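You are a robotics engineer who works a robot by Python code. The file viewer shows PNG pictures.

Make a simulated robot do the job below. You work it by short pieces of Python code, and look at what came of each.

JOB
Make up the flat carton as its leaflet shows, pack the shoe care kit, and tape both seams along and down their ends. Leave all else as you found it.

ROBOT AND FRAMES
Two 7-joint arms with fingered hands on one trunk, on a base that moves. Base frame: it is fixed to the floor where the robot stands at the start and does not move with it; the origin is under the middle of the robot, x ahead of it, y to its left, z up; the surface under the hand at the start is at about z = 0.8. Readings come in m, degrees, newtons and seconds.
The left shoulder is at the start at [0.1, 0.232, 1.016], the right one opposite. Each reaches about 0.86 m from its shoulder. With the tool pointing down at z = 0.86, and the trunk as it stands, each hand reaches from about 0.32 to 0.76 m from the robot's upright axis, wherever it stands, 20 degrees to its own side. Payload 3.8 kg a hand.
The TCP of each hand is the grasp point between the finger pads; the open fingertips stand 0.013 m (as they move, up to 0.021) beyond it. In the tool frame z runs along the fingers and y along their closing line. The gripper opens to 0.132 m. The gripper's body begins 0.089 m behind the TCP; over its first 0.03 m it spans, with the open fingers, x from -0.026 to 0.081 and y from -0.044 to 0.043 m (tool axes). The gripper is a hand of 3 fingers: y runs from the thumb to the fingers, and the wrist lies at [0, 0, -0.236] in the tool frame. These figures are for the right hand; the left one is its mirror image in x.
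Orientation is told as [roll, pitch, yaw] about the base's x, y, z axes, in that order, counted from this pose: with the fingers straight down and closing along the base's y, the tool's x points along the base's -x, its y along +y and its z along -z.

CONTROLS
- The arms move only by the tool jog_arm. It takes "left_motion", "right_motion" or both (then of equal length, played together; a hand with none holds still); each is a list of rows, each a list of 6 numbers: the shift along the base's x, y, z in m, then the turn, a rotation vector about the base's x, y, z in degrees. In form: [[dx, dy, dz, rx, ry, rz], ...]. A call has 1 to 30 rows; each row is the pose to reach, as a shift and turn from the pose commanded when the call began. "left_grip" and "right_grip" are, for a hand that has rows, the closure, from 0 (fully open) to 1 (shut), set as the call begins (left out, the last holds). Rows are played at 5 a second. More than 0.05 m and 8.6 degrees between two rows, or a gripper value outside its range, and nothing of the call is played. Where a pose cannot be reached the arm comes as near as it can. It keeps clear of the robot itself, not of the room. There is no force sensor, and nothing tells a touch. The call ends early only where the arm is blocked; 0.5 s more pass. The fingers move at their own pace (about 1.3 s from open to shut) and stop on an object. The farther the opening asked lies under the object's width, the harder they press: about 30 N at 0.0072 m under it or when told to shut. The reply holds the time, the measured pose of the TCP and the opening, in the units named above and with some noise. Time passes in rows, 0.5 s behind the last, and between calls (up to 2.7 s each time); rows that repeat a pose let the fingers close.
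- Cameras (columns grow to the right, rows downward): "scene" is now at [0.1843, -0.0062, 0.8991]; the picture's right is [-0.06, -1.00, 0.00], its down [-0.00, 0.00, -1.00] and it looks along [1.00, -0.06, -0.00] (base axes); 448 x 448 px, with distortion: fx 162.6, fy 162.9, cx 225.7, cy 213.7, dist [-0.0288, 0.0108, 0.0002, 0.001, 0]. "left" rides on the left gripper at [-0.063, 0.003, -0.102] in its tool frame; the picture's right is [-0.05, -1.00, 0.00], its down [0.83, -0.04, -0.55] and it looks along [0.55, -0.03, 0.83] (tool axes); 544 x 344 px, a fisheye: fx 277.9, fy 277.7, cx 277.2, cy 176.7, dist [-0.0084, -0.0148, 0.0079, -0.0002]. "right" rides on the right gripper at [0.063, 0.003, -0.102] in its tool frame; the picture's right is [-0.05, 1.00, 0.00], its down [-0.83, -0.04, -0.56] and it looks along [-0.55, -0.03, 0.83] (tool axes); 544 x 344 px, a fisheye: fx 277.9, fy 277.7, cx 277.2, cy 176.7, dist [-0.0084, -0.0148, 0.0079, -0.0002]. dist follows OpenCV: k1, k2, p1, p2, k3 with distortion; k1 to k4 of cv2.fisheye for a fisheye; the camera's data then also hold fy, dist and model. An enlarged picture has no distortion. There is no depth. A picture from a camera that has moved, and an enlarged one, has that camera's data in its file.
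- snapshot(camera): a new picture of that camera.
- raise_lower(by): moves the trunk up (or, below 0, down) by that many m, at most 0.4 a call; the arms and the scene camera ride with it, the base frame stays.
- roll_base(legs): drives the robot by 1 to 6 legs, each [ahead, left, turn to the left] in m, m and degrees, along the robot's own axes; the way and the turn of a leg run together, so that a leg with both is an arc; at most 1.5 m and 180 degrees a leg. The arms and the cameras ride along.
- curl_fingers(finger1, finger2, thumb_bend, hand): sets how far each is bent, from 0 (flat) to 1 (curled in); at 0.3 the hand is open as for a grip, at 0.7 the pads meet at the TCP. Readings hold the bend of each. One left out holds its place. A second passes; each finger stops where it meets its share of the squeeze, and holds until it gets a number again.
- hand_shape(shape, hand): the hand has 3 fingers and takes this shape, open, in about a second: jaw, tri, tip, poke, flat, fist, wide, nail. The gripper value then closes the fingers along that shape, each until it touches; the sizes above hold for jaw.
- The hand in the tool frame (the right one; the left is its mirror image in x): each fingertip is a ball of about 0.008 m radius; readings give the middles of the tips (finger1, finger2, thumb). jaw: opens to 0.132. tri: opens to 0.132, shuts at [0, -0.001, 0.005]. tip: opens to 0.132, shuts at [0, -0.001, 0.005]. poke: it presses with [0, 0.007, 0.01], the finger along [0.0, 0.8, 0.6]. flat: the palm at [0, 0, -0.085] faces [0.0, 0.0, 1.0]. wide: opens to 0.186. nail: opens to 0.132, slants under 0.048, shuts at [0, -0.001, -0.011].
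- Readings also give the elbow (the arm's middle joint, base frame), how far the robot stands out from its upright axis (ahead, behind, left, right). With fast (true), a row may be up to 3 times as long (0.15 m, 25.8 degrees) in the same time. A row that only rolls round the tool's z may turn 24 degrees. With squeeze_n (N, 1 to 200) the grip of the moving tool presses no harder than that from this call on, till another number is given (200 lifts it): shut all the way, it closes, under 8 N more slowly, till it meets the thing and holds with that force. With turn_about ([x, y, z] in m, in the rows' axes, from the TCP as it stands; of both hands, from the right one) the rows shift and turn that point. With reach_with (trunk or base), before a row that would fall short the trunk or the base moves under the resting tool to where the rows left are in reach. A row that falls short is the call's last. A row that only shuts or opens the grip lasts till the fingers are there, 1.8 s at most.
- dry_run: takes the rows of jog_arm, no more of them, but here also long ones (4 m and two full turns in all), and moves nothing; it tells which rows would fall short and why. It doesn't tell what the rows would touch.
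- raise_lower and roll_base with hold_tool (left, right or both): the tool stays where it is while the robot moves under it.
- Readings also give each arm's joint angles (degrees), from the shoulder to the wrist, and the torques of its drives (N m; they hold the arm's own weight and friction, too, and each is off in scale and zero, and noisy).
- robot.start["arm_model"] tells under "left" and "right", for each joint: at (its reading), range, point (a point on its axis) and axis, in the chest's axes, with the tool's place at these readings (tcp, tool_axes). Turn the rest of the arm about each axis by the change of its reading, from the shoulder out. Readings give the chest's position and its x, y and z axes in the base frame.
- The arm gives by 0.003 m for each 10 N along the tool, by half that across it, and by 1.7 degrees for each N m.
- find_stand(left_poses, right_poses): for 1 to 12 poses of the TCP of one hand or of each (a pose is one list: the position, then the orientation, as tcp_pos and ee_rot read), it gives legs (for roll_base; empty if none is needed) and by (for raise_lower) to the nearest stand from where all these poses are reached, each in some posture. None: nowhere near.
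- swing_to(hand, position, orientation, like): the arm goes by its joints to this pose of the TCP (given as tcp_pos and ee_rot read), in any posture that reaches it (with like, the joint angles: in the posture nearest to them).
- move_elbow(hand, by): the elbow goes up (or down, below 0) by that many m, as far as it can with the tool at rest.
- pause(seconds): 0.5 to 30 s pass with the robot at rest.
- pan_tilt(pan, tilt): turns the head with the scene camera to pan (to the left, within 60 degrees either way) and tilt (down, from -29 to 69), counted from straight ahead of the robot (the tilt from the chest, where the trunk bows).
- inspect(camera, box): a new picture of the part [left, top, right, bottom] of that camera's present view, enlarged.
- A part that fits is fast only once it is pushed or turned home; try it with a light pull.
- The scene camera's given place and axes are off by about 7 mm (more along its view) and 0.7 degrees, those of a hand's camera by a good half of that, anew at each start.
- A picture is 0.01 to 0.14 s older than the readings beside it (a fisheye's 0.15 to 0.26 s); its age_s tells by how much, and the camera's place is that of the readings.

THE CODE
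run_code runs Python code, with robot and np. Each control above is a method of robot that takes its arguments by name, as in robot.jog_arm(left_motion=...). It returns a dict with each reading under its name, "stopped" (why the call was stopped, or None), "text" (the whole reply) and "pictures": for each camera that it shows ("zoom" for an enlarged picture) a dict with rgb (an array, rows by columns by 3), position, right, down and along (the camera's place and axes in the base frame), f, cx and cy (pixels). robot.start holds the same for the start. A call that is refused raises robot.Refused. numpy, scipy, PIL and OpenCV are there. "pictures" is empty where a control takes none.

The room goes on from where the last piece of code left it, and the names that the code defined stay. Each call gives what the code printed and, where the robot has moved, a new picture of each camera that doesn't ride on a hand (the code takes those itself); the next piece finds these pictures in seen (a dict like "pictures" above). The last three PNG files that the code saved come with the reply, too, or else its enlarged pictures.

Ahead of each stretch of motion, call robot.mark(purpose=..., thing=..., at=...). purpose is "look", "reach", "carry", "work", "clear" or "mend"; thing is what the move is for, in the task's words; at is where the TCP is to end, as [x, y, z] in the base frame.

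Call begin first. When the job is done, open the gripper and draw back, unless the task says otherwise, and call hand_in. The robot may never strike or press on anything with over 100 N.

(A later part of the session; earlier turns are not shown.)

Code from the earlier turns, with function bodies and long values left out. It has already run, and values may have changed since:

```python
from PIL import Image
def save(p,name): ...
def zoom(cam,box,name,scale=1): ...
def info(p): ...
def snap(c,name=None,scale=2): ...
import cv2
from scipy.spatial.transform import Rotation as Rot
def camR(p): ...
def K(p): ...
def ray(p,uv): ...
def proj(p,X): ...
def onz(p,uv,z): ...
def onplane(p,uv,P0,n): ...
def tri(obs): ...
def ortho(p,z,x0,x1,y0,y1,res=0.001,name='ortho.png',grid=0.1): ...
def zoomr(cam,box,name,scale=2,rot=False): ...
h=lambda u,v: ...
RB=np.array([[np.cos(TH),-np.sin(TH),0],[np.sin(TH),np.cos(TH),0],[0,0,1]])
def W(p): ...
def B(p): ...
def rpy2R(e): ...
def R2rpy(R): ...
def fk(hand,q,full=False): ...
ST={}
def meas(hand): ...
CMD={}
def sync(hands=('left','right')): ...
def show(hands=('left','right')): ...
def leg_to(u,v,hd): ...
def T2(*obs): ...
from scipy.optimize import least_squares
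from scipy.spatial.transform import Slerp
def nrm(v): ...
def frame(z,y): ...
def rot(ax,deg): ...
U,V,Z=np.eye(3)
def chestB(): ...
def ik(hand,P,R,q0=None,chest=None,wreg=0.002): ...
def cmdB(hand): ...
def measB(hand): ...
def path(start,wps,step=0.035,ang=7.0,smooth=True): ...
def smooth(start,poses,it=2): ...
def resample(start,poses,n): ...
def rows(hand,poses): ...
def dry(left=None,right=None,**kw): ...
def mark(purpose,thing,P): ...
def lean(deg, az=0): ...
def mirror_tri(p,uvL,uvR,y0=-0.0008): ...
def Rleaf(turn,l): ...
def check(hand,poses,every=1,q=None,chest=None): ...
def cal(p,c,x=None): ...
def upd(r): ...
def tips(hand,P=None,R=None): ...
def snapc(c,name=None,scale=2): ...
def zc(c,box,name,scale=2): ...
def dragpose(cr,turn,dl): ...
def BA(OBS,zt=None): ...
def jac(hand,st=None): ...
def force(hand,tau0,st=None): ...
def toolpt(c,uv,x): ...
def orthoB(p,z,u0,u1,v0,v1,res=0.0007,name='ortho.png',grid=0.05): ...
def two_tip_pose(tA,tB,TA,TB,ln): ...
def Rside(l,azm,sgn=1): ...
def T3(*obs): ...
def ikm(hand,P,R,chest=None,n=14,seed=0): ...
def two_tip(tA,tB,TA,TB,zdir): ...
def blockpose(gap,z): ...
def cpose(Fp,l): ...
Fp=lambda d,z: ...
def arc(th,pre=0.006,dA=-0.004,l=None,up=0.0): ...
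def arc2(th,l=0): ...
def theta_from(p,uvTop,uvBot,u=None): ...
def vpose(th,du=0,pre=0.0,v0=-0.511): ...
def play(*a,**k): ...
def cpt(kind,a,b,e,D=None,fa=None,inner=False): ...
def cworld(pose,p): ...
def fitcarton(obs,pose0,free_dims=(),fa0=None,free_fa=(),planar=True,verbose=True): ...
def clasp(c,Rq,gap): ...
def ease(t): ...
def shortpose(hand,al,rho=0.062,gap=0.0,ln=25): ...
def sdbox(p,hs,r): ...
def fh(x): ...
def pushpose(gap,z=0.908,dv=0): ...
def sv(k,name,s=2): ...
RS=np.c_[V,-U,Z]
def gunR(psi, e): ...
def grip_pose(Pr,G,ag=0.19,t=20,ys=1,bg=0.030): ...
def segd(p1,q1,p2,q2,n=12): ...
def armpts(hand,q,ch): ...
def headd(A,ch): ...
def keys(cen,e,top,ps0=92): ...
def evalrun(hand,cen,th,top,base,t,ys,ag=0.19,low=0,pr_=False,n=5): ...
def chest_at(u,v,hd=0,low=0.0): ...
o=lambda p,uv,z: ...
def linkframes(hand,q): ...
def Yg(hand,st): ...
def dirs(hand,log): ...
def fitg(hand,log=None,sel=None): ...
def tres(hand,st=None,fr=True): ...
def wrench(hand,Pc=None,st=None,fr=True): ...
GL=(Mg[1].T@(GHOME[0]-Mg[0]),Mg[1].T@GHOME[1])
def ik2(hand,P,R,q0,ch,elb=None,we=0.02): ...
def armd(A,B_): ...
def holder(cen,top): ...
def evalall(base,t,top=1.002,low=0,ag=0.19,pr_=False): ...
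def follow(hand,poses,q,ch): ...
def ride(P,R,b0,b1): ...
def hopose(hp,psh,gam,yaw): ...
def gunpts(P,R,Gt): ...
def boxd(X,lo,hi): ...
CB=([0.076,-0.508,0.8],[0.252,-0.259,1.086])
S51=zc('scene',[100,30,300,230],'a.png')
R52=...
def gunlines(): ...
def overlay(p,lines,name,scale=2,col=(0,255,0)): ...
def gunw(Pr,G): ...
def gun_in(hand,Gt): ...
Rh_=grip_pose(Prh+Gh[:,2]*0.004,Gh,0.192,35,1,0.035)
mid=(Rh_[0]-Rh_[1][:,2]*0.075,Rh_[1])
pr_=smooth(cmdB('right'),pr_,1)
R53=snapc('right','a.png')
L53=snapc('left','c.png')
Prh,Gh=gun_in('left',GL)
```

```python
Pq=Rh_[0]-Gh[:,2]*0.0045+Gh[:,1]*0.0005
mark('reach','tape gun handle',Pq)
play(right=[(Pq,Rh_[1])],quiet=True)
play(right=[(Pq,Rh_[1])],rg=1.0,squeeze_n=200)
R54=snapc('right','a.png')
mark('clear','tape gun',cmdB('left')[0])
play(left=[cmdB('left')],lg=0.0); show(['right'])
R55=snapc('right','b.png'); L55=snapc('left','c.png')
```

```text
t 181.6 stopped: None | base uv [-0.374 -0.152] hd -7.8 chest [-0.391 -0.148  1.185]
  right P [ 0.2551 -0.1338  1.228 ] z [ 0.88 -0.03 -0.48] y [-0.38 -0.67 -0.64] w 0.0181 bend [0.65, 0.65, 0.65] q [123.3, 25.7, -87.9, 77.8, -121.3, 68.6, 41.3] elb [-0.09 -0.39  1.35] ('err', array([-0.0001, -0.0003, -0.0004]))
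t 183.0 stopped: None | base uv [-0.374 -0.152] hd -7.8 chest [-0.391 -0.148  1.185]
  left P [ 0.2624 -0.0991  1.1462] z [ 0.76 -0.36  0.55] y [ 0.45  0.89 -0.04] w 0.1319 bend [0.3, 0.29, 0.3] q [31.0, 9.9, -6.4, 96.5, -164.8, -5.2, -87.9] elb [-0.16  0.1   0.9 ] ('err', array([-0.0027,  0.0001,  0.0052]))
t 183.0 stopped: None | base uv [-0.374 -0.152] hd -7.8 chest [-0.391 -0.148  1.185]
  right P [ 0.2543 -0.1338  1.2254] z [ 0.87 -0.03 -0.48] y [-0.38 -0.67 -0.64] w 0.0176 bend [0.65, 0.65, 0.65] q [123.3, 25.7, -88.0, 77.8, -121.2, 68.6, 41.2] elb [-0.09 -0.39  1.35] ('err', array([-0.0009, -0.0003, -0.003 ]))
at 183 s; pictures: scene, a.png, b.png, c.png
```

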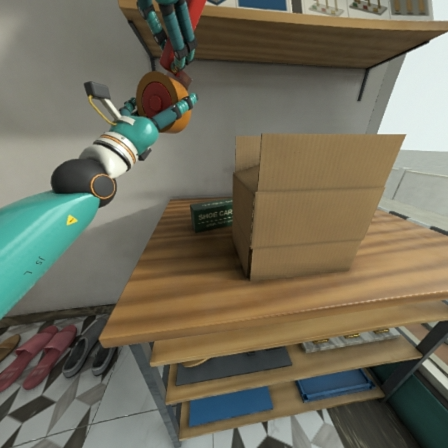

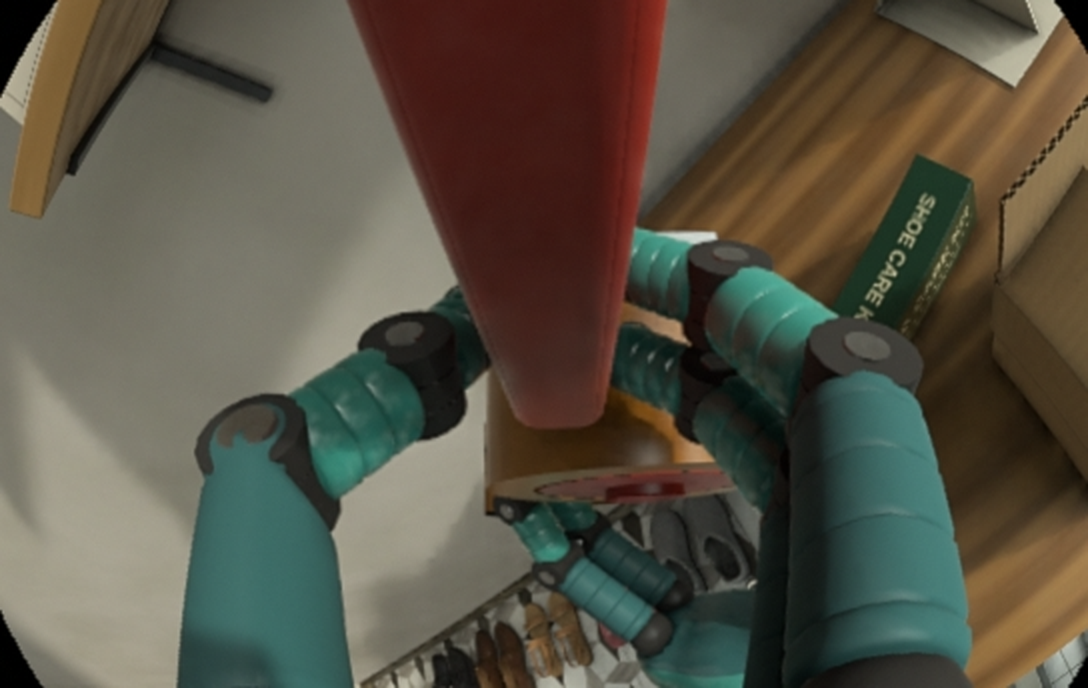

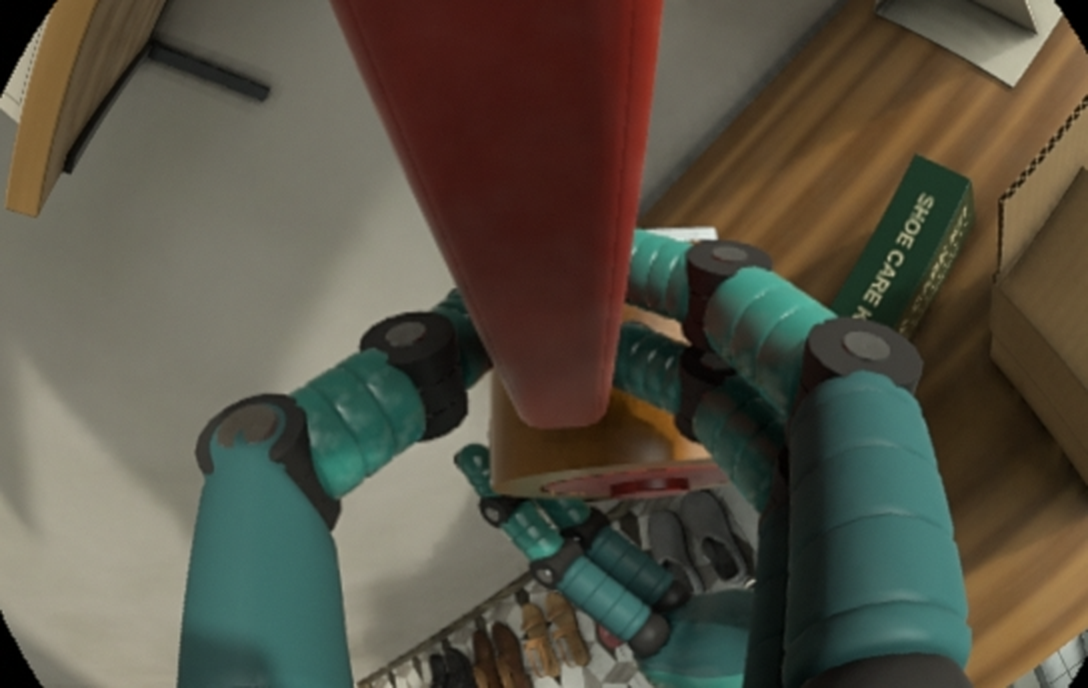

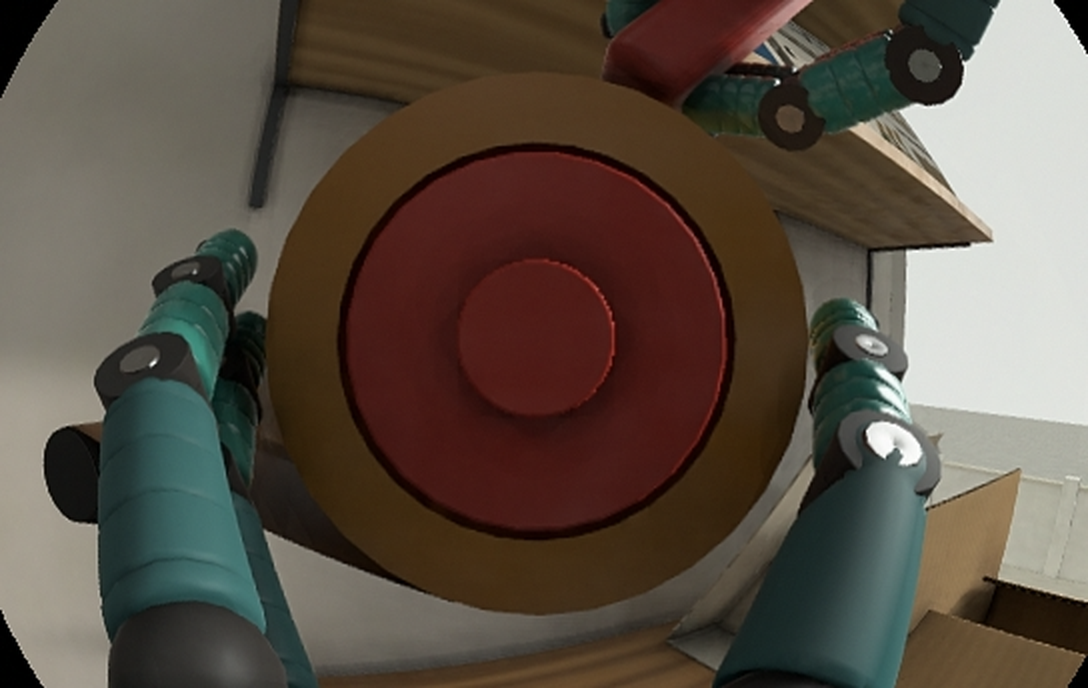

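```python
Mr=measB('right'); Prh2=Prh-Gh[:,2]*0.003
# gun in the right tool frame (first guess; 1 degree of sag about the grip)
G_=rot(Gh[:,2],0)@Gh; GR=(Mr[1].T@(Prh2+np.array([0,0,-0.0026])-Mr[0]),Mr[1].T@G_); print(GR[0].round(4),GR[1].round(2))
def gun2tool(Pr,G,Gt=None):
    Gt=Gt or GR; R=G@Gt[1].T; return (Pr-R@Gt[0],R)
cen=np.array([0.1638,-0.3835,0.942]); eX=nrm(np.array([0.011,1,0])); eU=np.cross(eX,Z)
Rf=frame(-eX*np.sin(np.radians(30))-Z*np.cos(np.radians(30)),-eU)
Hpre=(np.array([cen[0],cen[1]+0.075,1.135]),Rf)
Pl_,Rl_=cmdB('left')
l1=(Pl_+Gh[:,2]*0.045-Rl_[:,2]*0.01,Rl_)
pl_=path((Pl_,Rl_),[(l1[0],Rl_,0.025),(np.array([0.20,-0.04,1.10]),Rside(80,-30)),(np.array([0.20,-0.10,1.10]),frame(lean(38,-50),[-0.1,1,0])),Hpre],0.045,8.4); pl_=smooth((Pl_,Rl_),pl_,1)
Pr0_,Rr0_=cmdB('right')
pr_=[(Pr0_,Rr0_)]*2+path((Pr0_,Rr0_),[gun2tool(np.array([0.30,-0.12,1.10]),rot(Z,-18)@gunR(112,eX)),gun2tool(np.array([0.24,-0.30,1.125]),gunR(97,eX)),gun2tool(np.array([0.165,-0.55,1.115]),gunR(96,eX)),gun2tool(np.array([0.162,-0.575,1.00]),gunR(96,eX))],0.04,8); pr_=smooth((Pr0_,Rr0_),pr_,1)
print(len(pl_),len(pr_))
ql=np.array(ST['left_joint angles']); qr=np.array(ST['right_joint angles'])
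n=max(len(pl_),len(pr_)); pr2=pr_+[pr_[-1]]*(n-len(pr_))
for i in range(n):
    a_=ik('left',*pl_[i],ql); b_=ik('right',*pr2[i],qr); ql,qr=a_['q'],b_['q']; AL=armpts('left',ql,chestB()); AR=armpts('right',qr,chestB()); gp=gunpts(*pr2[i],GR)
    lt=pl_[i][0]+np.array([[0.012,0.074,0.005],[-0.012,0.074,0.005],[0,-0.075,0.005],[0,0.075,-0.04],[0,-0.075,-0.04],[-0.063,0,-0.102]])@pl_[i][1].T
    if i%2==0 or i<6: print(i,ql,a_['ep'],qr,b_['ep'],'arms',round(armd(AL,AR),2),'gun-carton',round(boxd(gp,*CB),3),'gun-lefthand',np.linalg.norm(gp[:,None]-lt[None],axis=2).min().round(3),'left-carton',round(boxd(lt,*CB),3))
dry(left=pl_[:30],right=pr2[:30]);
```

```text
[-0.1552 -0.0377  0.1128] [[ 0.82 -0.   -0.57]
 [ 0.01  1.    0.  ]
 [-0.57  0.01 -0.82]]
28 19
0 [  28.   11.   -7.  100. -164.   -5.  -88.] 0.0 [ 123.   26.  -88.   78. -121.   69.   42.] 0.0 arms 0.01 gun-carton 0.115 gun-lefthand 0.025 left-carton 0.116
1 [  25.   11.   -7.  104. -164.   -4.  -88.] 0.0 [ 124.   27.  -88.   78. -121.   68.   39.] 0.0 arms 0.04 gun-carton 0.106 gun-lefthand 0.023 left-carton 0.122
2 [  23.   12.   -7.  108. -164.   -0.  -88.] 0.0 [ 124.   30.  -89.   79. -118.   68.   32.] 0.0 arms 0.06 gun-carton 0.083 gun-lefthand 0.033 left-carton 0.128
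3 [  21.   14.   -6.  113. -163.    8.  -87.] 0.0 [ 125.   34.  -89.   80. -115.   67.   22.] 0.0 arms 0.1 gun-carton 0.066 gun-lefthand 0.057 left-carton 0.131
4 [  21.   16.   -5.  117. -162.   19.  -85.] 0.0 [ 125.   38.  -89.   81. -112.   66.   12.] 0.0 arms 0.13 gun-carton 0.053 gun-lefthand 0.084 left-carton 0.134
5 [  21.   20.   -4.  121. -160.   30.  -83.] 0.0 [ 125.   44.  -89.   84. -110.   65.    3.] 0.0 arms 0.18 gun-carton 0.051 gun-lefthand 0.085 left-carton 0.138
6 [  23.   23.   -3.  124. -158.   40.  -81.] 0.0 [ 125.   50.  -88.   87. -107.   63.   -8.] 0.0 arms 0.21 gun-carton 0.041 gun-lefthand 0.1 left-carton 0.142
8 [  28.   30.   -2.  127. -151.   60.  -76.] 0.0 [ 124.   61.  -86.   89. -100.   60.  -29.] 0.0 arms 0.3 gun-carton 0.025 gun-lefthand 0.18 left-carton 0.149
10 [  38.   30.   -2.  125. -146.   79.  -66.] 0.0 [122.  72. -86.  93. -96.  58. -38.] 0.0 arms 0.35 gun-carton 0.024 gun-lefthand 0.235 left-carton 0.136
12 [  48.   28.   -2.  118. -141.   95.  -56.] 0.0 [120.  81. -86.  95. -91.  56. -48.] 0.0 arms 0.38 gun-carton 0.021 gun-lefthand 0.288 left-carton 0.121
14 [  57.   25.   -1.  107. -135.  106.  -48.] 0.0 [118.  89. -86.  93. -85.  55. -60.] 0.0 arms 0.37 gun-carton 0.019 gun-lefthand 0.343 left-carton 0.108
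16 [  64.   20.   -1.   98. -135.  113.  -36.] 0.0 [113.  95. -87.  95. -83.  49. -66.] 0.0 arms 0.37 gun-carton 0.038 gun-lefthand 0.367 left-carton 0.089
18 [  69.   18.   -5.   92. -135.  115.  -17.] 0.0 [105.  98. -91. 100. -87.  37. -64.] 0.0 arms 0.37 gun-carton 0.055 gun-lefthand 0.377 left-carton 0.072
20 [  74.   16.   -8.   86. -133.  115.    1.] 0.0 [105.  98. -91. 100. -87.  37. -64.] 0.0 arms 0.37 gun-carton 0.055 gun-lefthand 0.355 left-carton 0.062
22 [  78.   12.   -8.   78. -132.  115.   17.] 0.0 [105.  98. -91. 100. -87.  37. -64.] 0.0 arms 0.33 gun-carton 0.055 gun-lefthand 0.336 left-carton 0.059
24 [  83.    8.   -5.   70. -134.  115.   31.] 0.0 [105.  98. -91. 100. -87.  37. -64.] 0.0 arms 0.3 gun-carton 0.055 gun-lefthand 0.317 left-carton 0.026
26 [  86.    3.   -2.   62. -135.  113.   45.] 0.0 [105.  98. -91. 100. -87.  37. -64.] 0.0 arms 0.26 gun-carton 0.055 gun-lefthand 0.297 left-carton 0.029
every row is in reach
left fingertips at the last pose, as now bent (base frame): [[0.454, -0.099, 1.13], [0.456, -0.119, 1.142], [0.603, -0.091, 1.137]]
right fingertips at the last pose, as now bent (base frame): [[0.579, -0.435, 1.192], [0.565, -0.435, 1.172], [0.567, -0.403, 1.187]]
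at 183 s; pictures: scene
```

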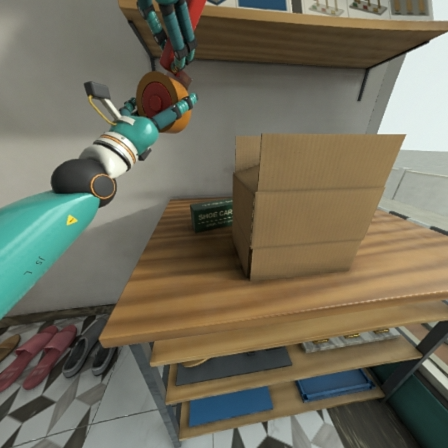

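```python
Hpre=(np.array([cen[0],cen[1]+0.085,1.145]),Rf)
sl=Slerp([0,1],Rot.from_matrix([Rl_,Rf])); print(np.degrees(Rot.from_matrix(Rf@Rl_.T).magnitude()))
pl_=path((Pl_,Rl_),[(l1[0],Rl_,0.025),(np.array([0.21,-0.06,1.13]),sl(0.3).as_matrix()),(np.array([0.19,-0.16,1.15]),sl(0.65).as_matrix()),Hpre],0.045,8.4); pl_=smooth((Pl_,Rl_),pl_,1)
pr_=[(Pr0_,Rr0_)]*2+path((Pr0_,Rr0_),[gun2tool(np.array([0.30,-0.12,1.11]),rot(Z,-18)@gunR(112,eX)),gun2tool(np.array([0.25,-0.30,1.135]),gunR(97,eX)),gun2tool(np.array([0.175,-0.555,1.125]),gunR(96,eX)),gun2tool(np.array([0.162,-0.575,0.99]),gunR(96,eX))],0.04,8); pr_=smooth((Pr0_,Rr0_),pr_,1)
print(len(pl_),len(pr_))
ql=np.array(ST['left_joint angles']); qr=np.array(ST['right_joint angles'])
n=max(len(pl_),len(pr_)); pr2=resample((Pr0_,Rr0_),pr_,n)
for i in range(n):
    a_=ik2('left',*pl_[i],ql,chestB()); b_=ik('right',*pr2[i],qr); ql,qr=a_['q'],b_['q']; AL=armpts('left',ql,chestB()); AR=armpts('right',qr,chestB()); gp=gunpts(*pr2[i],GR)
    lt=pl_[i][0]+np.array([[0.012,0.074,0.005],[-0.012,0.074,0.005],[0,-0.075,0.005],[0,0.075,-0.04],[0,-0.075,-0.04],[-0.063,0,-0.102]])@pl_[i][1].T
    if i%2==0 or i<6: print(i,ql,a_['ep'],AL['el'].round(2),b_['ep'],'arms',round(armd(AL,AR),2),'gun-carton',round(boxd(gp,*CB),3),'gun-lefthand',np.linalg.norm(gp[:,None]-lt[None],axis=2).min().round(3),'left-carton',round(boxd(lt,*CB),3))
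dry(left=pl_[:30],right=pr2[:30]);
```

```text
164.02131118822075
23 20
0 [  29.   15.  -11.  100. -125.   -8. -124.] 0.0 [-0.17  0.13  0.9 ] 0.0 arms 0.01 gun-carton 0.115 gun-lefthand 0.025 left-carton 0.116
1 [  26.   15.  -10.  104. -121.   -7. -128.] 0.0 [-0.19  0.13  0.9 ] 0.0 arms 0.03 gun-carton 0.109 gun-lefthand 0.024 left-carton 0.122
2 [  23.   10.   -6.  108. -122.   -1. -130.] 0.0 [-0.21  0.11  0.89] 0.0 arms 0.05 gun-carton 0.092 gun-lefthand 0.036 left-carton 0.128
3 [  21.   -3.    2.  112. -131.   11. -127.] 0.0 [-0.23  0.05  0.88] 0.0 arms 0.08 gun-carton 0.075 gun-lefthand 0.04 left-carton 0.134
4 [  21.  -14.    7.  116. -148.   21. -115.] 0.0001 [-0.25 -0.01  0.88] 0.0 arms 0.11 gun-carton 0.07 gun-lefthand 0.068 left-carton 0.14
5 [  23.  -20.    9.  120. -164.   28. -101.] 0.0001 [-0.25 -0.04  0.9 ] 0.0 arms 0.14 gun-carton 0.057 gun-lefthand 0.08 left-carton 0.147
6 [  24.  -23.   12.  122. -164.   35.  -99.] 0.0146 [-0.25 -0.05  0.9 ] 0.0 arms 0.18 gun-carton 0.062 gun-lefthand 0.081 left-carton 0.153
8 [  28.  -23.   18.  126. -164.   51.  -88.] 0.0488 [-0.24 -0.06  0.91] 0.0 arms 0.25 gun-carton 0.034 gun-lefthand 0.121 left-carton 0.164
10 [  35.  -23.   23.  127. -164.   67.  -75.] 0.0856 [-0.21 -0.06  0.92] 0.0 arms 0.3 gun-carton 0.035 gun-lefthand 0.175 left-carton 0.157
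12 [ 110.   57.  -89.  120. -138.   81.   69.] 0.0 [-0.04  0.19  1.32] 0.0 arms 0.27 gun-carton 0.034 gun-lefthand 0.223 left-carton 0.147
14 [ 118.   54.  -92.  111. -116.   71.   70.] 0.0 [-0.04  0.17  1.35] 0.0 arms 0.3 gun-carton 0.031 gun-lefthand 0.266 left-carton 0.134
16 [117.  50. -87.  99. -99.  70.  65.] 0.0 [-0.03  0.14  1.35] 0.0 arms 0.32 gun-carton 0.029 gun-lefthand 0.304 left-carton 0.091
18 [116.  45. -83.  86. -84.  70.  62.] 0.0 [-0.03  0.12  1.34] 0.0 arms 0.33 gun-carton 0.039 gun-lefthand 0.319 left-carton 0.049
20 [114.  39. -81.  73. -70.  70.  59.] 0.0 [-0.02  0.09  1.33] 0.0 arms 0.29 gun-carton 0.046 gun-lefthand 0.302 left-carton 0.038
22 [111.  33. -79.  60. -57.  71.  57.] 0.0 [-0.01  0.06  1.3 ] 0.0 arms 0.26 gun-carton 0.055 gun-lefthand 0.291 left-carton 0.049
every row is in reach
left fingertips at the last pose, as now bent (base frame): [[0.452, -0.089, 1.14], [0.455, -0.109, 1.152], [0.602, -0.081, 1.147]]
right fingertips at the last pose, as now bent (base frame): [[0.579, -0.435, 1.182], [0.565, -0.435, 1.162], [0.567, -0.403, 1.177]]
at 183 s; pictures: scene
```

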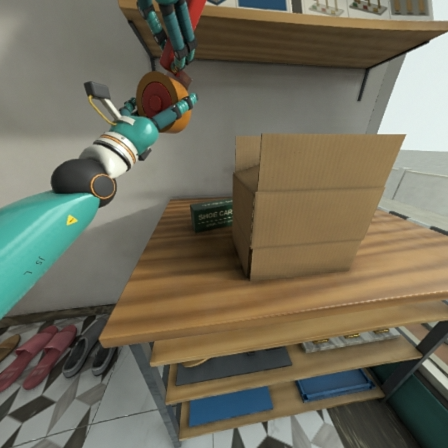

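```python
pl_=path((Pl_,Rl_),[(l1[0],Rl_,0.025),(np.array([0.21,-0.05,1.12]),Rside(75,-25)),(np.array([0.21,-0.12,1.12]),frame(lean(38,-50),[-0.25,1,0])),Hpre],0.045,8.4); pl_=smooth((Pl_,Rl_),pl_,1)
pr2=pr_+[pr_[-1]]*(len(pl_)-len(pr_))
r=dry(left=pl_,right=pr2); print(len(pl_))
if 'every row is in reach' in r['text']:
    mark('carry','tape gun',pr_[-1][0])
    play(left=pl_,right=pr2)
    L56=snapc('left','a.png'); R56=snapc('right','b.png'); S56=zc('scene',[210,0,448,238],'c.png')
```

```text
every row is in reach
left fingertips at the last pose, as now bent (base frame): [[0.452, -0.089, 1.14], [0.455, -0.109, 1.152], [0.602, -0.081, 1.147]]
right fingertips at the last pose, as now bent (base frame): [[0.579, -0.435, 1.182], [0.565, -0.435, 1.162], [0.567, -0.403, 1.177]]
28
t 189.2 stopped: None | base uv [-0.374 -0.152] hd -7.8 chest [-0.391 -0.147  1.184]
  left P [ 0.1617 -0.2993  1.1527] z [-0.   -0.49 -0.87] y [-1.    0.01  0.  ] w 0.1318 bend [0.3, 0.29, 0.3] q [92.9, 16.8, -26.1, 58.7, -105.9, 100.4, 61.4] elb [-0.    0.01  1.2 ] ('err', array([-0.0021, -0.0008,  0.0077]))
  right P [ 0.1582 -0.633   1.1734] z [ 0.82  0.04 -0.58] y [-0.02 -0.99 -0.1 ] w 0.0175 bend [0.65, 0.65, 0.65] q [103.7, 98.0, -90.9, 100.3, -87.9, 36.1, -63.4] elb [-0.33 -0.69  1.3 ] ('err', array([ 0.0001, -0.0019, -0.0038]))
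at 189 s; pictures: scene, a.png, b.png, c.png
```

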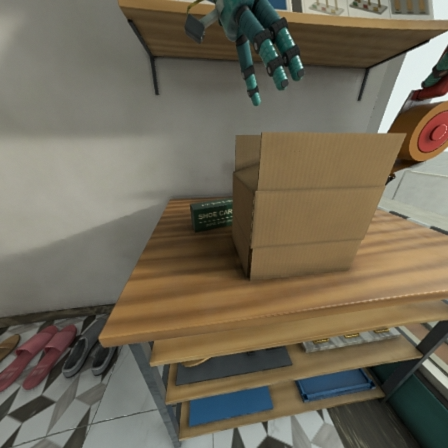

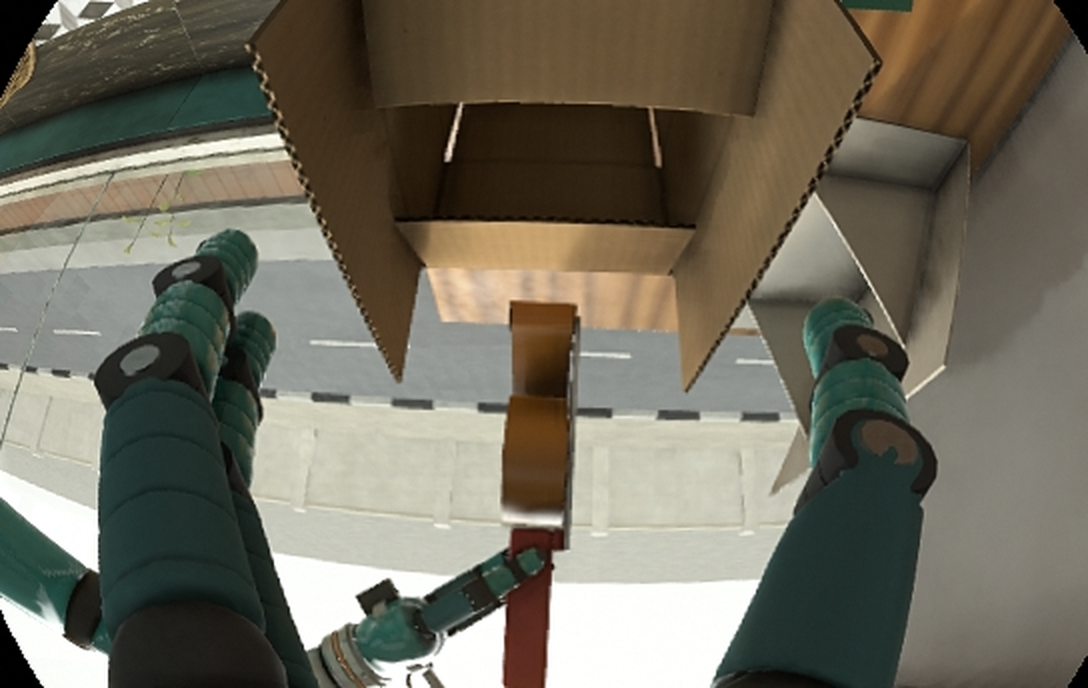

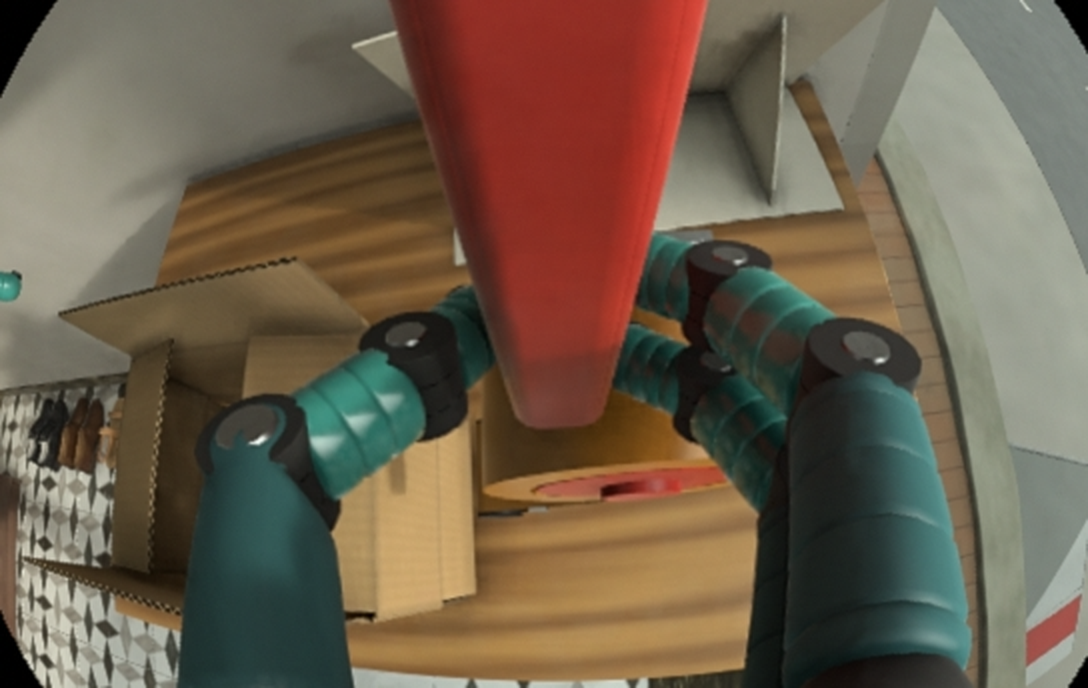

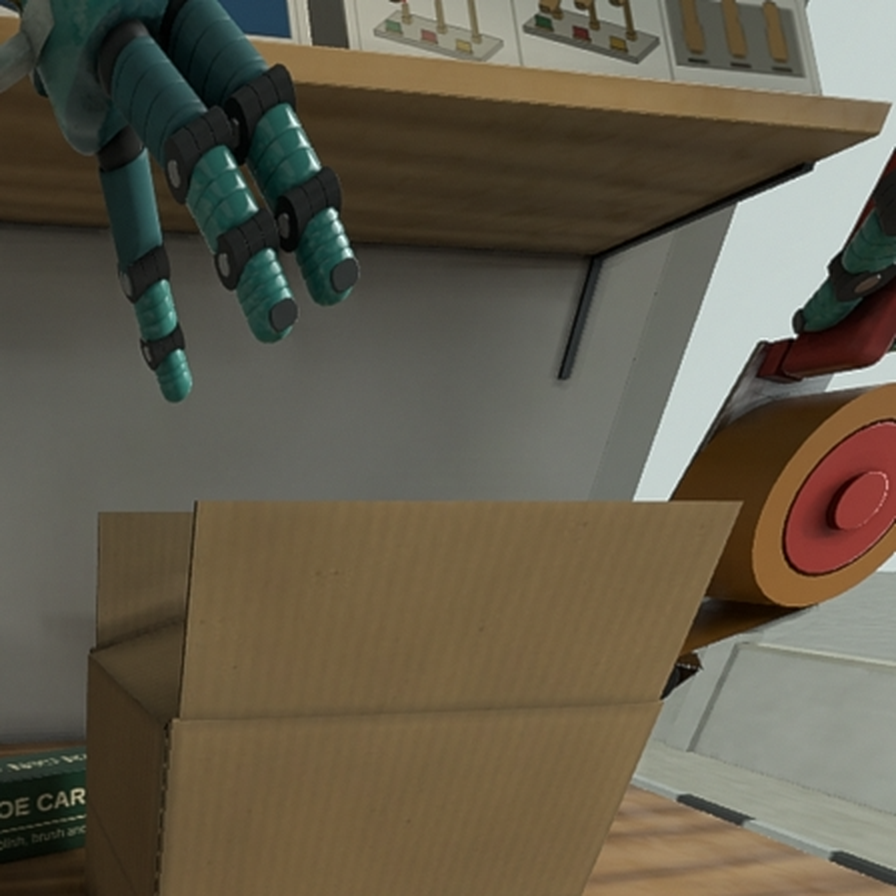

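```python
Z56l=zc('left',[190,120,350,280],'a.png'); Z56r=zc('right',[215,195,335,315],'b.png'); Z56s=zc('scene',[370,90,448,200],'c.png')
obs=[(L56,(249,48),('l',1,1,2)),(L56,(398,382),('l',1,-1,2)),(L56,(882,62),('l',-1,1,2)),(L56,(688,392),('l',-1,-1,2)),
 (R56,(59,314),('l',-1,1,2)),(R56,(296,259),('l',-1,-1,2)),(R56,(22,557),('l',1,1,2)),(R56,(377,619),('s',-1,1,1)),(R56,(442,607),('s',-1,1,-1)),(R56,(477,595),('s',-1,1,-2)),
 (S56,(197,501),('l',1,1,2)),(S56,(743,502),('l',1,-1,2)),(S56,(174,719),('l',1,1,1)),(S56,(663,702),('l',1,-1,1)),(S56,(99,513),('l',-1,1,2,1))]
pose,D,fa=fitcarton(obs,(cen,RS,0.0),free_fa=[('l',1,1),('l',-1,1),('s',-1,-1)])
```

```text
c [ 0.1643 -0.381   0.9417] rot [ 0.   0.  -0.8] X [0.015 1.    0.   ] shear -2.3 {} {('l', 1, 1): 0, ('l', -1, 1): 0, ('s', -1, -1): 0} res mm [2.  1.  0.9 1.7 1.6 2.8 1.2 1.5 2.  1.  0.4 0.2 1.5 0.1 1.3]
at 189 s; pictures: a.png, b.png, c.png
```

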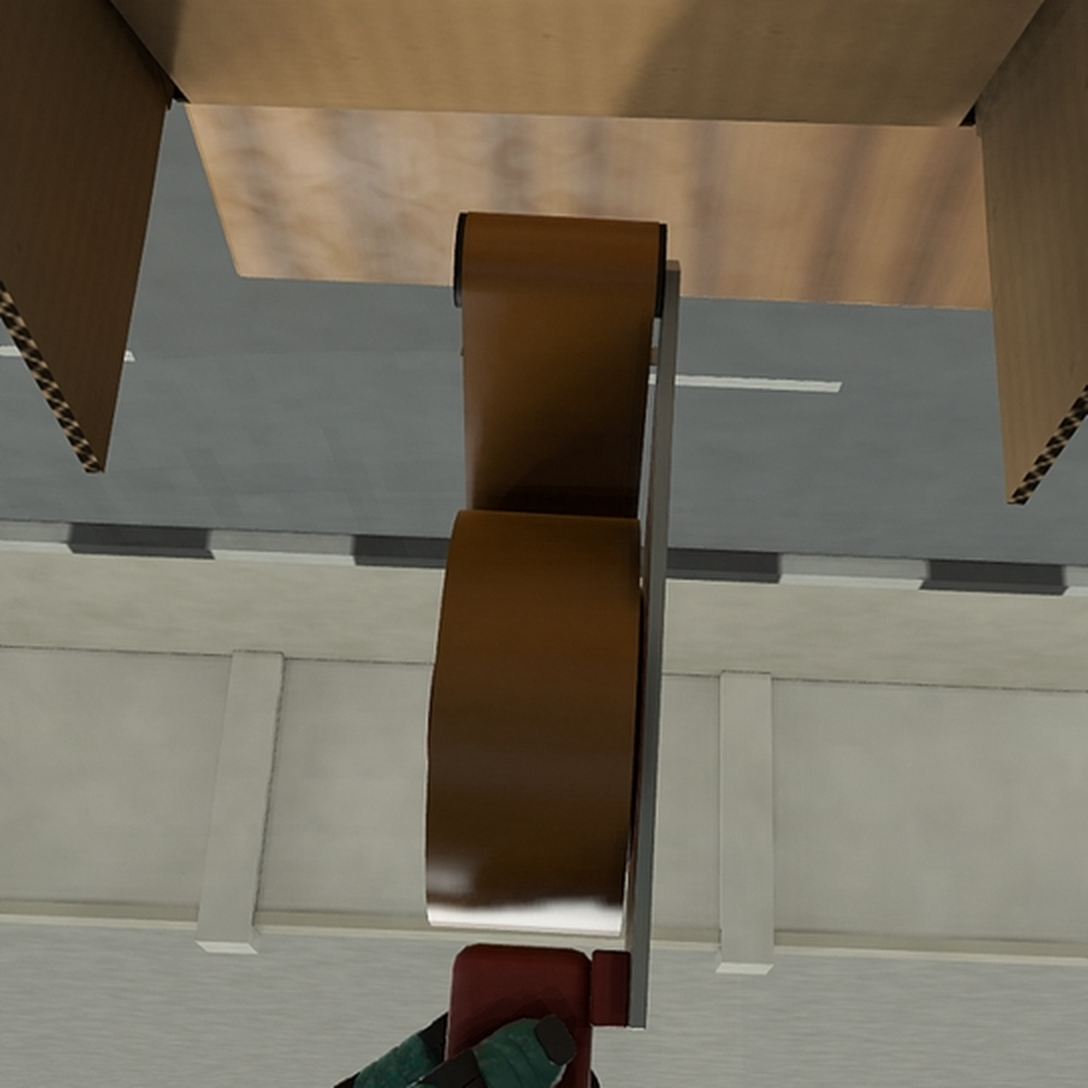

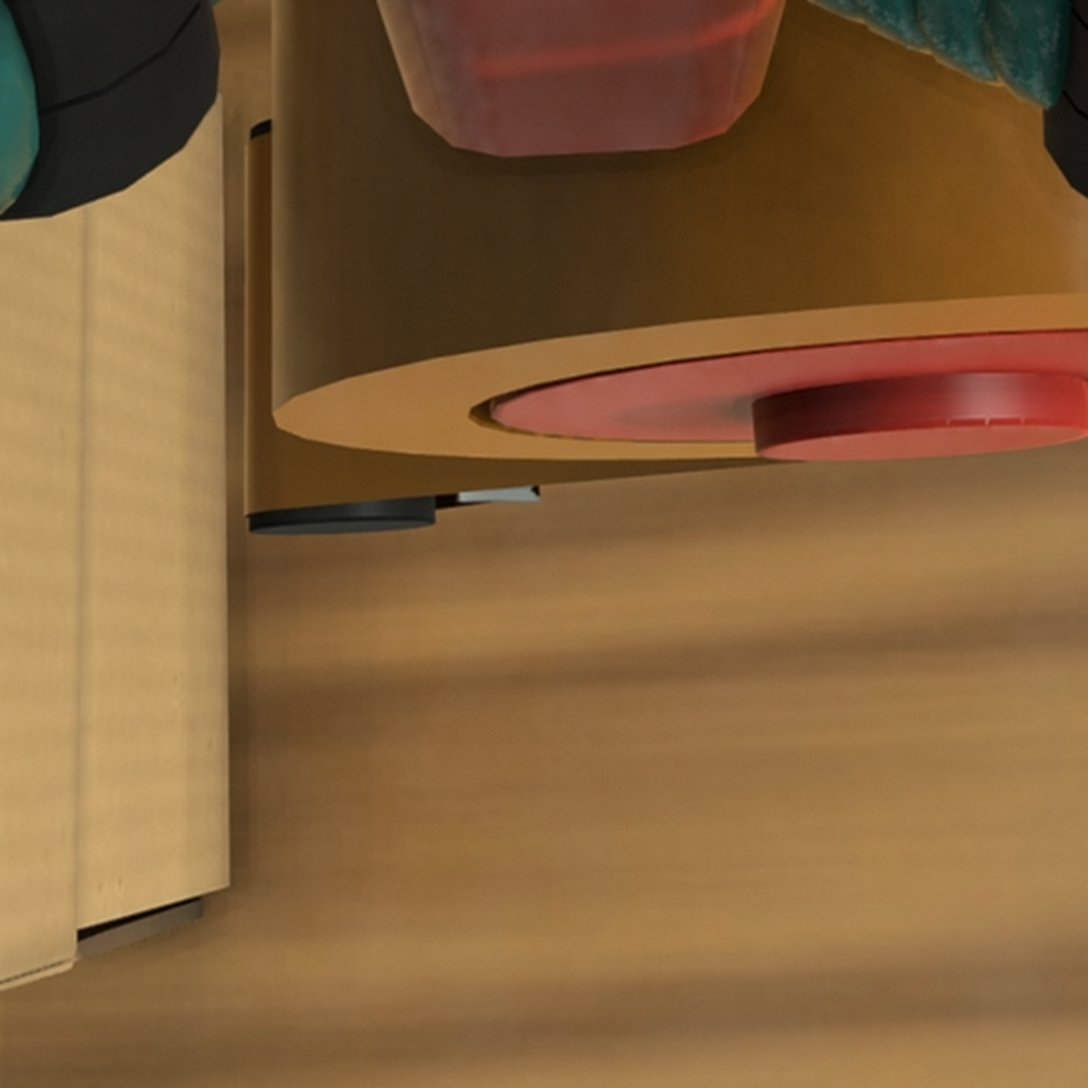

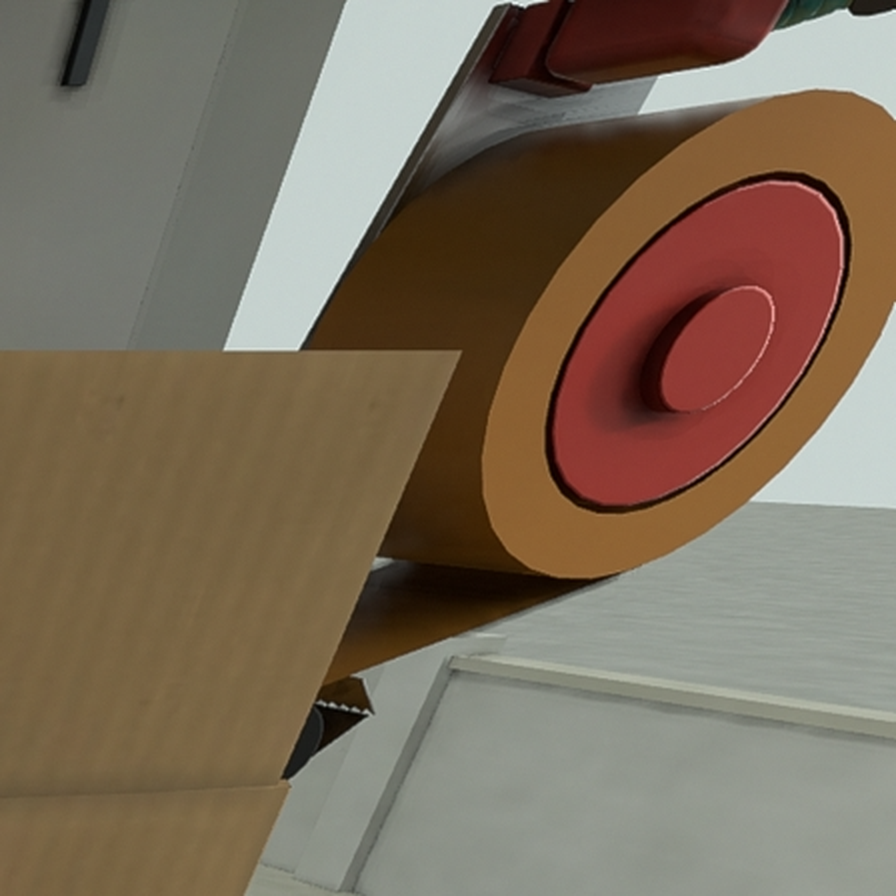

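```python
def rdist(p,uv,X):
    d=RB.T@ray(p,h(*uv))[0]; v=np.atleast_2d(X)-B(p['position']); return v-np.outer(v@d,d)
TH=np.linspace(0,2*np.pi,720,endpoint=False)
def fitgun(pts,circ,Pr,G,prior=(0.01,5),verbose=True):
    def un(x): G2_=Rot.from_rotvec(x[3:]).as_matrix()@G; return Pr+x[:3],G2_
    def f(x):
        P2_,G2_=un(x); r=[]
        for p_,uv,g in pts: r+=list(rdist(p_,uv,P2_+G2_@np.array(g))[0]/0.001)
        for p_,uvs,(a_,b_,c_,rr) in circ:
            X=P2_+np.c_[a_+rr*np.cos(TH),b_+rr*np.sin(TH),np.full(720,c_)]@G2_.T
            for uv in uvs:
                e=rdist(p_,uv,X); i=np.argmin((e**2).sum(1)); t=nrm(e[(i+1)%720]-e[i-1]); r+=list((e[i]-t*(t@e[i]))/0.0015)
        return np.r_[r,x[:3]/prior[0],np.degrees(x[3:])/prior[1]]
    s=least_squares(f,np.zeros(6),loss='soft_l1',diff_step=None,x_scale=[.001]*3+[.01]*3)
    P2_,G2_=un(s.x)
    if verbose: print('roller',P2_.round(4),'shift',s.x[:3].round(4),'rot',np.degrees(s.x[3:]).round(1),'res',np.linalg.norm(f(s.x)[:-6].reshape(-1,3),axis=1).round(1))
    return P2_,G2_
RIM=(0.1055,0.062,0.024,0.054); RIM2=(0.1055,0.062,-0.024,0.054); KNOB=(0.1055,0.062,0.0295)
Pr_,G_=gun_in('right',GR)
pts=[(Z56l,(457,259),(0,0,0.0258)),(Z56l,(664,270),(0,0,-0.0258)),(Z56r,(342,525),(0,0,0.0258)),(Z56s,(718,349),KNOB),(Z56s,(374,713),(0.0115,0.0263,0.0245))]
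circ=[(Z56s,[(820,90),(700,133),(600,222),(520,345),(483,470),(510,550),(585,578),(700,537),(800,455)],RIM),(Z56r,[(273,415),(340,380),(440,356),(600,330),(800,308),(1040,295),(320,442),(440,456),(600,460)],RIM),(Z56l,[(457,513),(437,640),(428,750),(428,920)],RIM),(Z56l,[(638,521),(632,800),(622,930)],RIM2)]
Pr_,G_=fitgun(pts,circ,Pr_,G_)
Mr=measB('right'); GR=(Mr[1].T@(Pr_-Mr[0]),Mr[1].T@G_); print(GR[0].round(4),G_.round(3), 'psi',np.degrees(np.arctan2(G_[2,0],G_[1,0])))
def cartonlines(pose,fa=None):
    L_=[]
    for a_ in(1,-1):
        for kind in 'ls':
            L_.append(np.array([cworld(pose,cpt(kind,a_,b_,e_,fa=fa)) for b_,e_ in((1,1),(-1,1),(-1,-1),(1,-1),(1,1))]))
        L_.append(np.array([cworld(pose,cpt('l',a_,b_,e_,fa=fa)) for b_,e_ in((1,1),(1,2),(-1,2),(-1,1))]))
    return L_
LL=gunw(Pr_,G_)+cartonlines(pose,fa)
overlay(Z56l,LL,'a.png'); overlay(R56,LL,'b.png'); overlay(S56,LL,'c.png')
```

```text
roller [ 0.1609 -0.5767  0.9906] shift [-0.0006 -0.0002  0.0043] rot [ 0.9 -1.3  0.5] res [0.6 1.2 0.5 1.4 0.7 0.1 0.  0.3 0.6 0.1 0.  0.3 0.3 0.3 0.5 0.4 0.4 0.3
 0.3 0.4 0.7 0.5 0.4 0.1 0.6 0.5 0.1 0.8 1.1 1.6]
[-0.152  -0.0379  0.1099] [[-0.02  -0.002 -1.   ]
 [-0.122 -0.993  0.005]
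 [ 0.992 -0.122 -0.019]] psi 96.98116938747978
at 189 s; pictures: a.png, b.png, c.png
```

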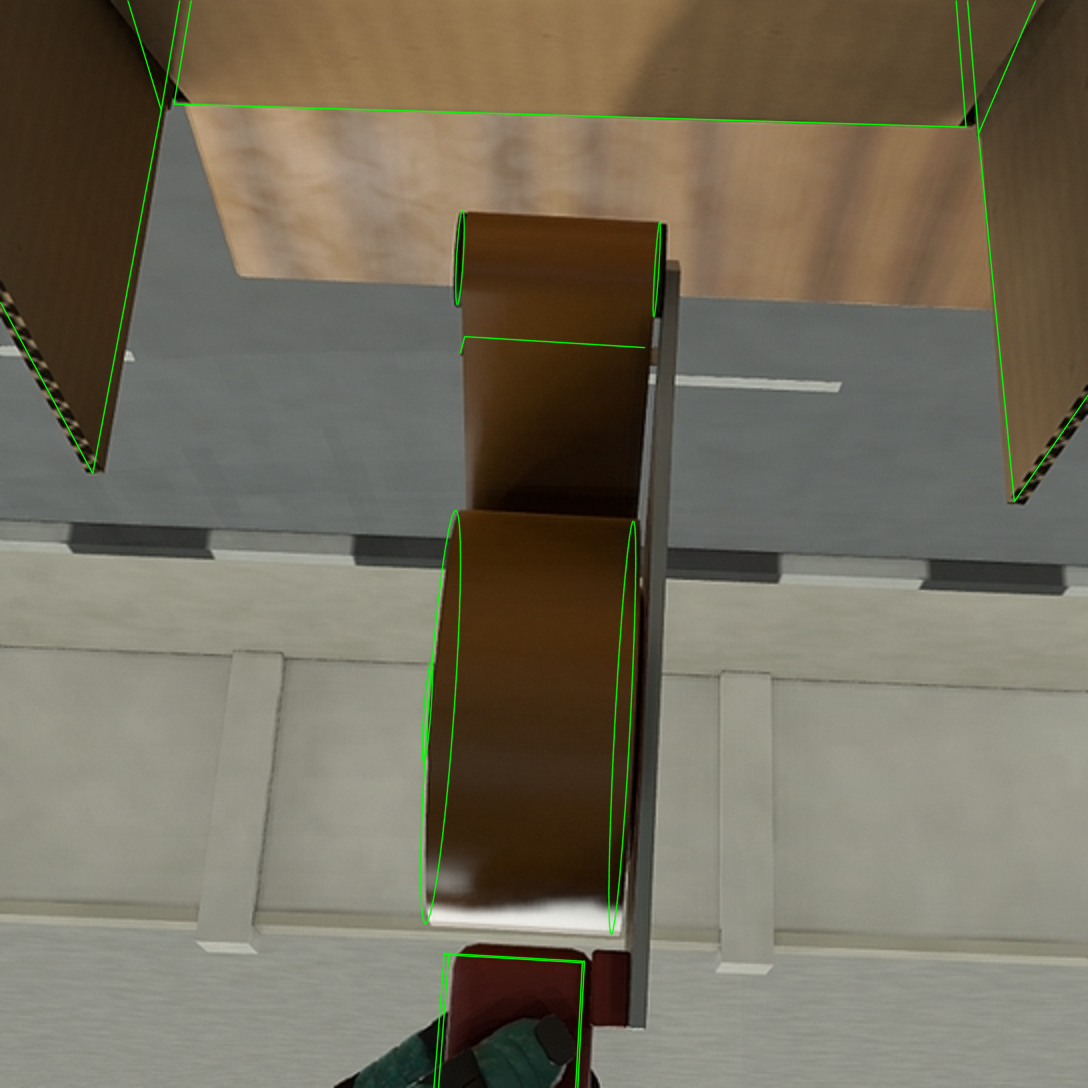

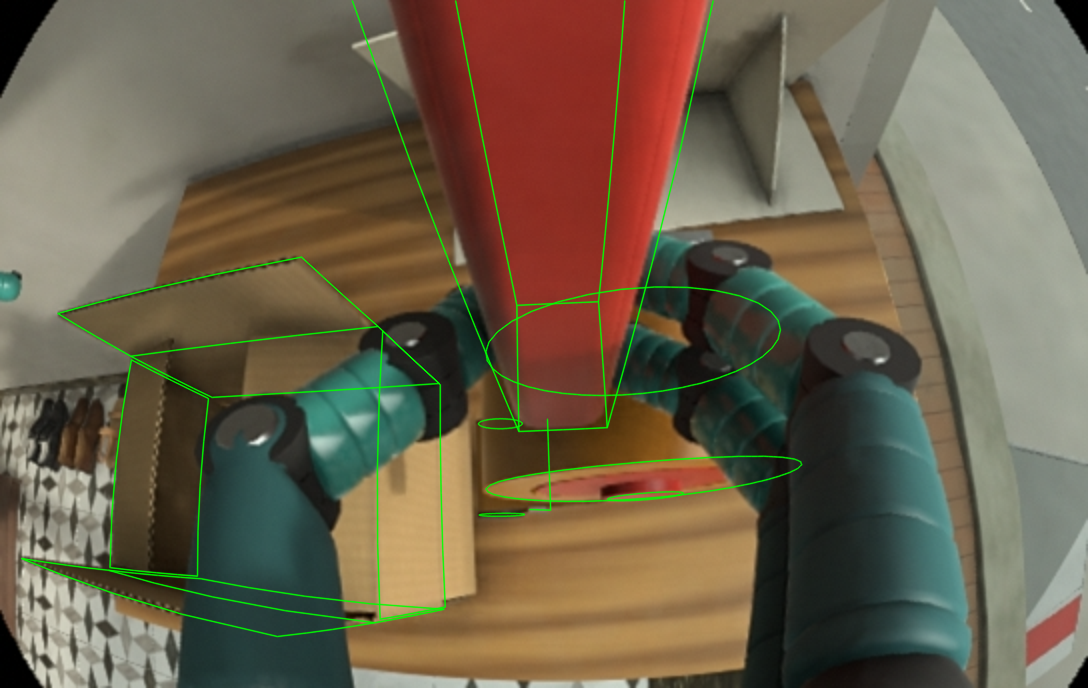

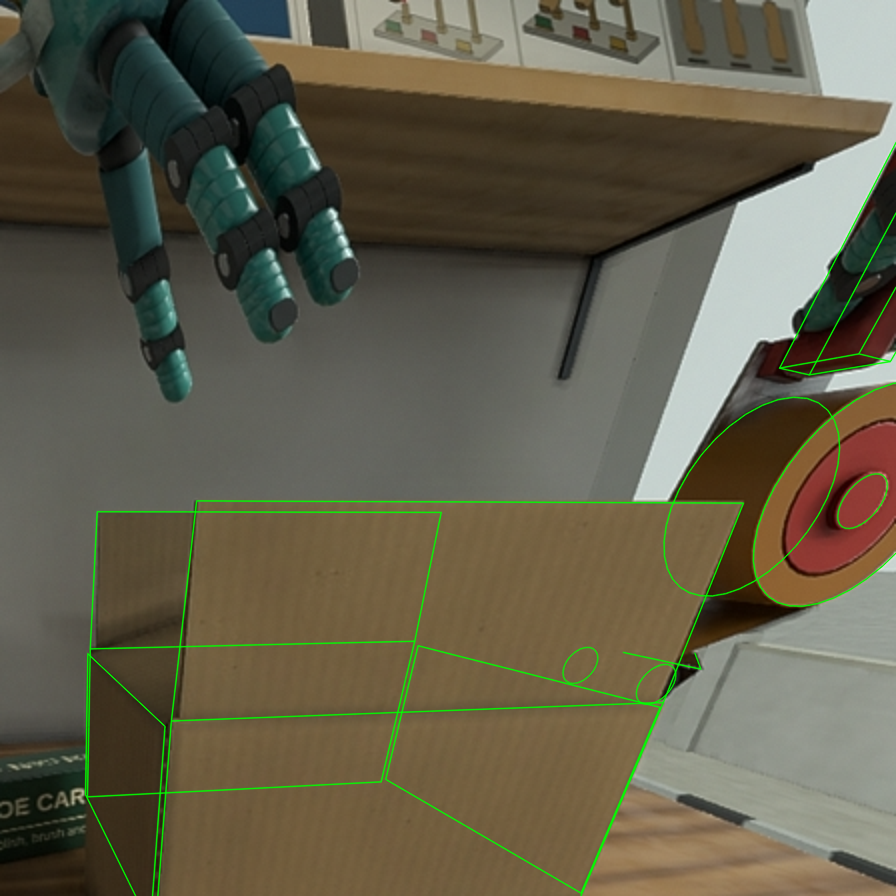

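```python
cen=pose[0].copy(); eX=nrm(pose[1][:,0]*[1,1,0]); eU=np.cross(eX,Z)
def terr(hand): return measB(hand)[0]-cmdB(hand)[0]
def mtips(hand):
    P,R=measB(hand); return P+np.array(ST[hand+'_fingertips'])@R.T
def incart(X): return (np.atleast_2d(X)-[cen[0],cen[1],0])@np.c_[eU,eX,Z]
mark('reach','long flaps',[cen[0],cen[1]+0.05,1.07])
r=upd(robot.hand_shape(shape='wide',hand='left')); print(ST['left_fingertips'],ST['left_bend'],ST['left_gripper_width'])
tw=np.array(ST['left_fingertips'])
Rf=frame(-eX*np.sin(np.radians(32))-Z*np.cos(np.radians(32)),-eU)
Pst=np.array([cen[0],cen[1],1.071])+eX*0.058-Rf@tw.mean(0)*1.0; Pst=Pst+eU*((np.array([cen[0],cen[1],0])-(Pst+Rf@(tw[:2].mean(0)+tw[2])/2))@eU)
print(incart(Pst+tw@Rf.T).round(4))
e_=terr('left')
pl_=path(cmdB('left'),[(Pst-e_+Z*0.035,Rf,0.04),(Pst-e_,Rf,0.02)],0.04,8)
play(left=pl_); print(incart(mtips('left')).round(4))
L57=snapc('left','a.png'); print(wrench('left')); tauL0=tres('left',fr=False)
```

```text
[[-0.0126, 0.1019, -0.0117], [0.0126, 0.1029, -0.012], [0.0001, -0.1021, -0.0151]] [0.03, 0.03, 0.0] 0.186
[[-0.1018  0.0681  1.0633]
 [-0.1028  0.0468  1.0769]
 [ 0.1023  0.0591  1.0729]]
t 191.3 stopped: None | base uv [-0.374 -0.152] hd -7.8 chest [-0.392 -0.148  1.184]
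  left P [ 0.1653 -0.3306  1.0621] z [-0.02 -0.52 -0.85] y [-1.    0.02  0.01] w 0.186 bend [0.0, 0.02, 0.0] q [84.4, 12.3, -28.6, 59.1, -110.4, 91.8, 58.1] elb [-0.01  0.    1.14] ('err', array([-0.0023, -0.0011,  0.0094]))
[[-0.1032  0.0688  1.0678]
 [-0.1026  0.0466  1.0795]
 [ 0.1034  0.0578  1.0748]]
(array([-1.8, -0.9,  5.8]), array([ 0.66, -0.21, -0.51,  0.62, -0.04,  0.01, -0.21]))
at 191 s; pictures: scene, a.png
```

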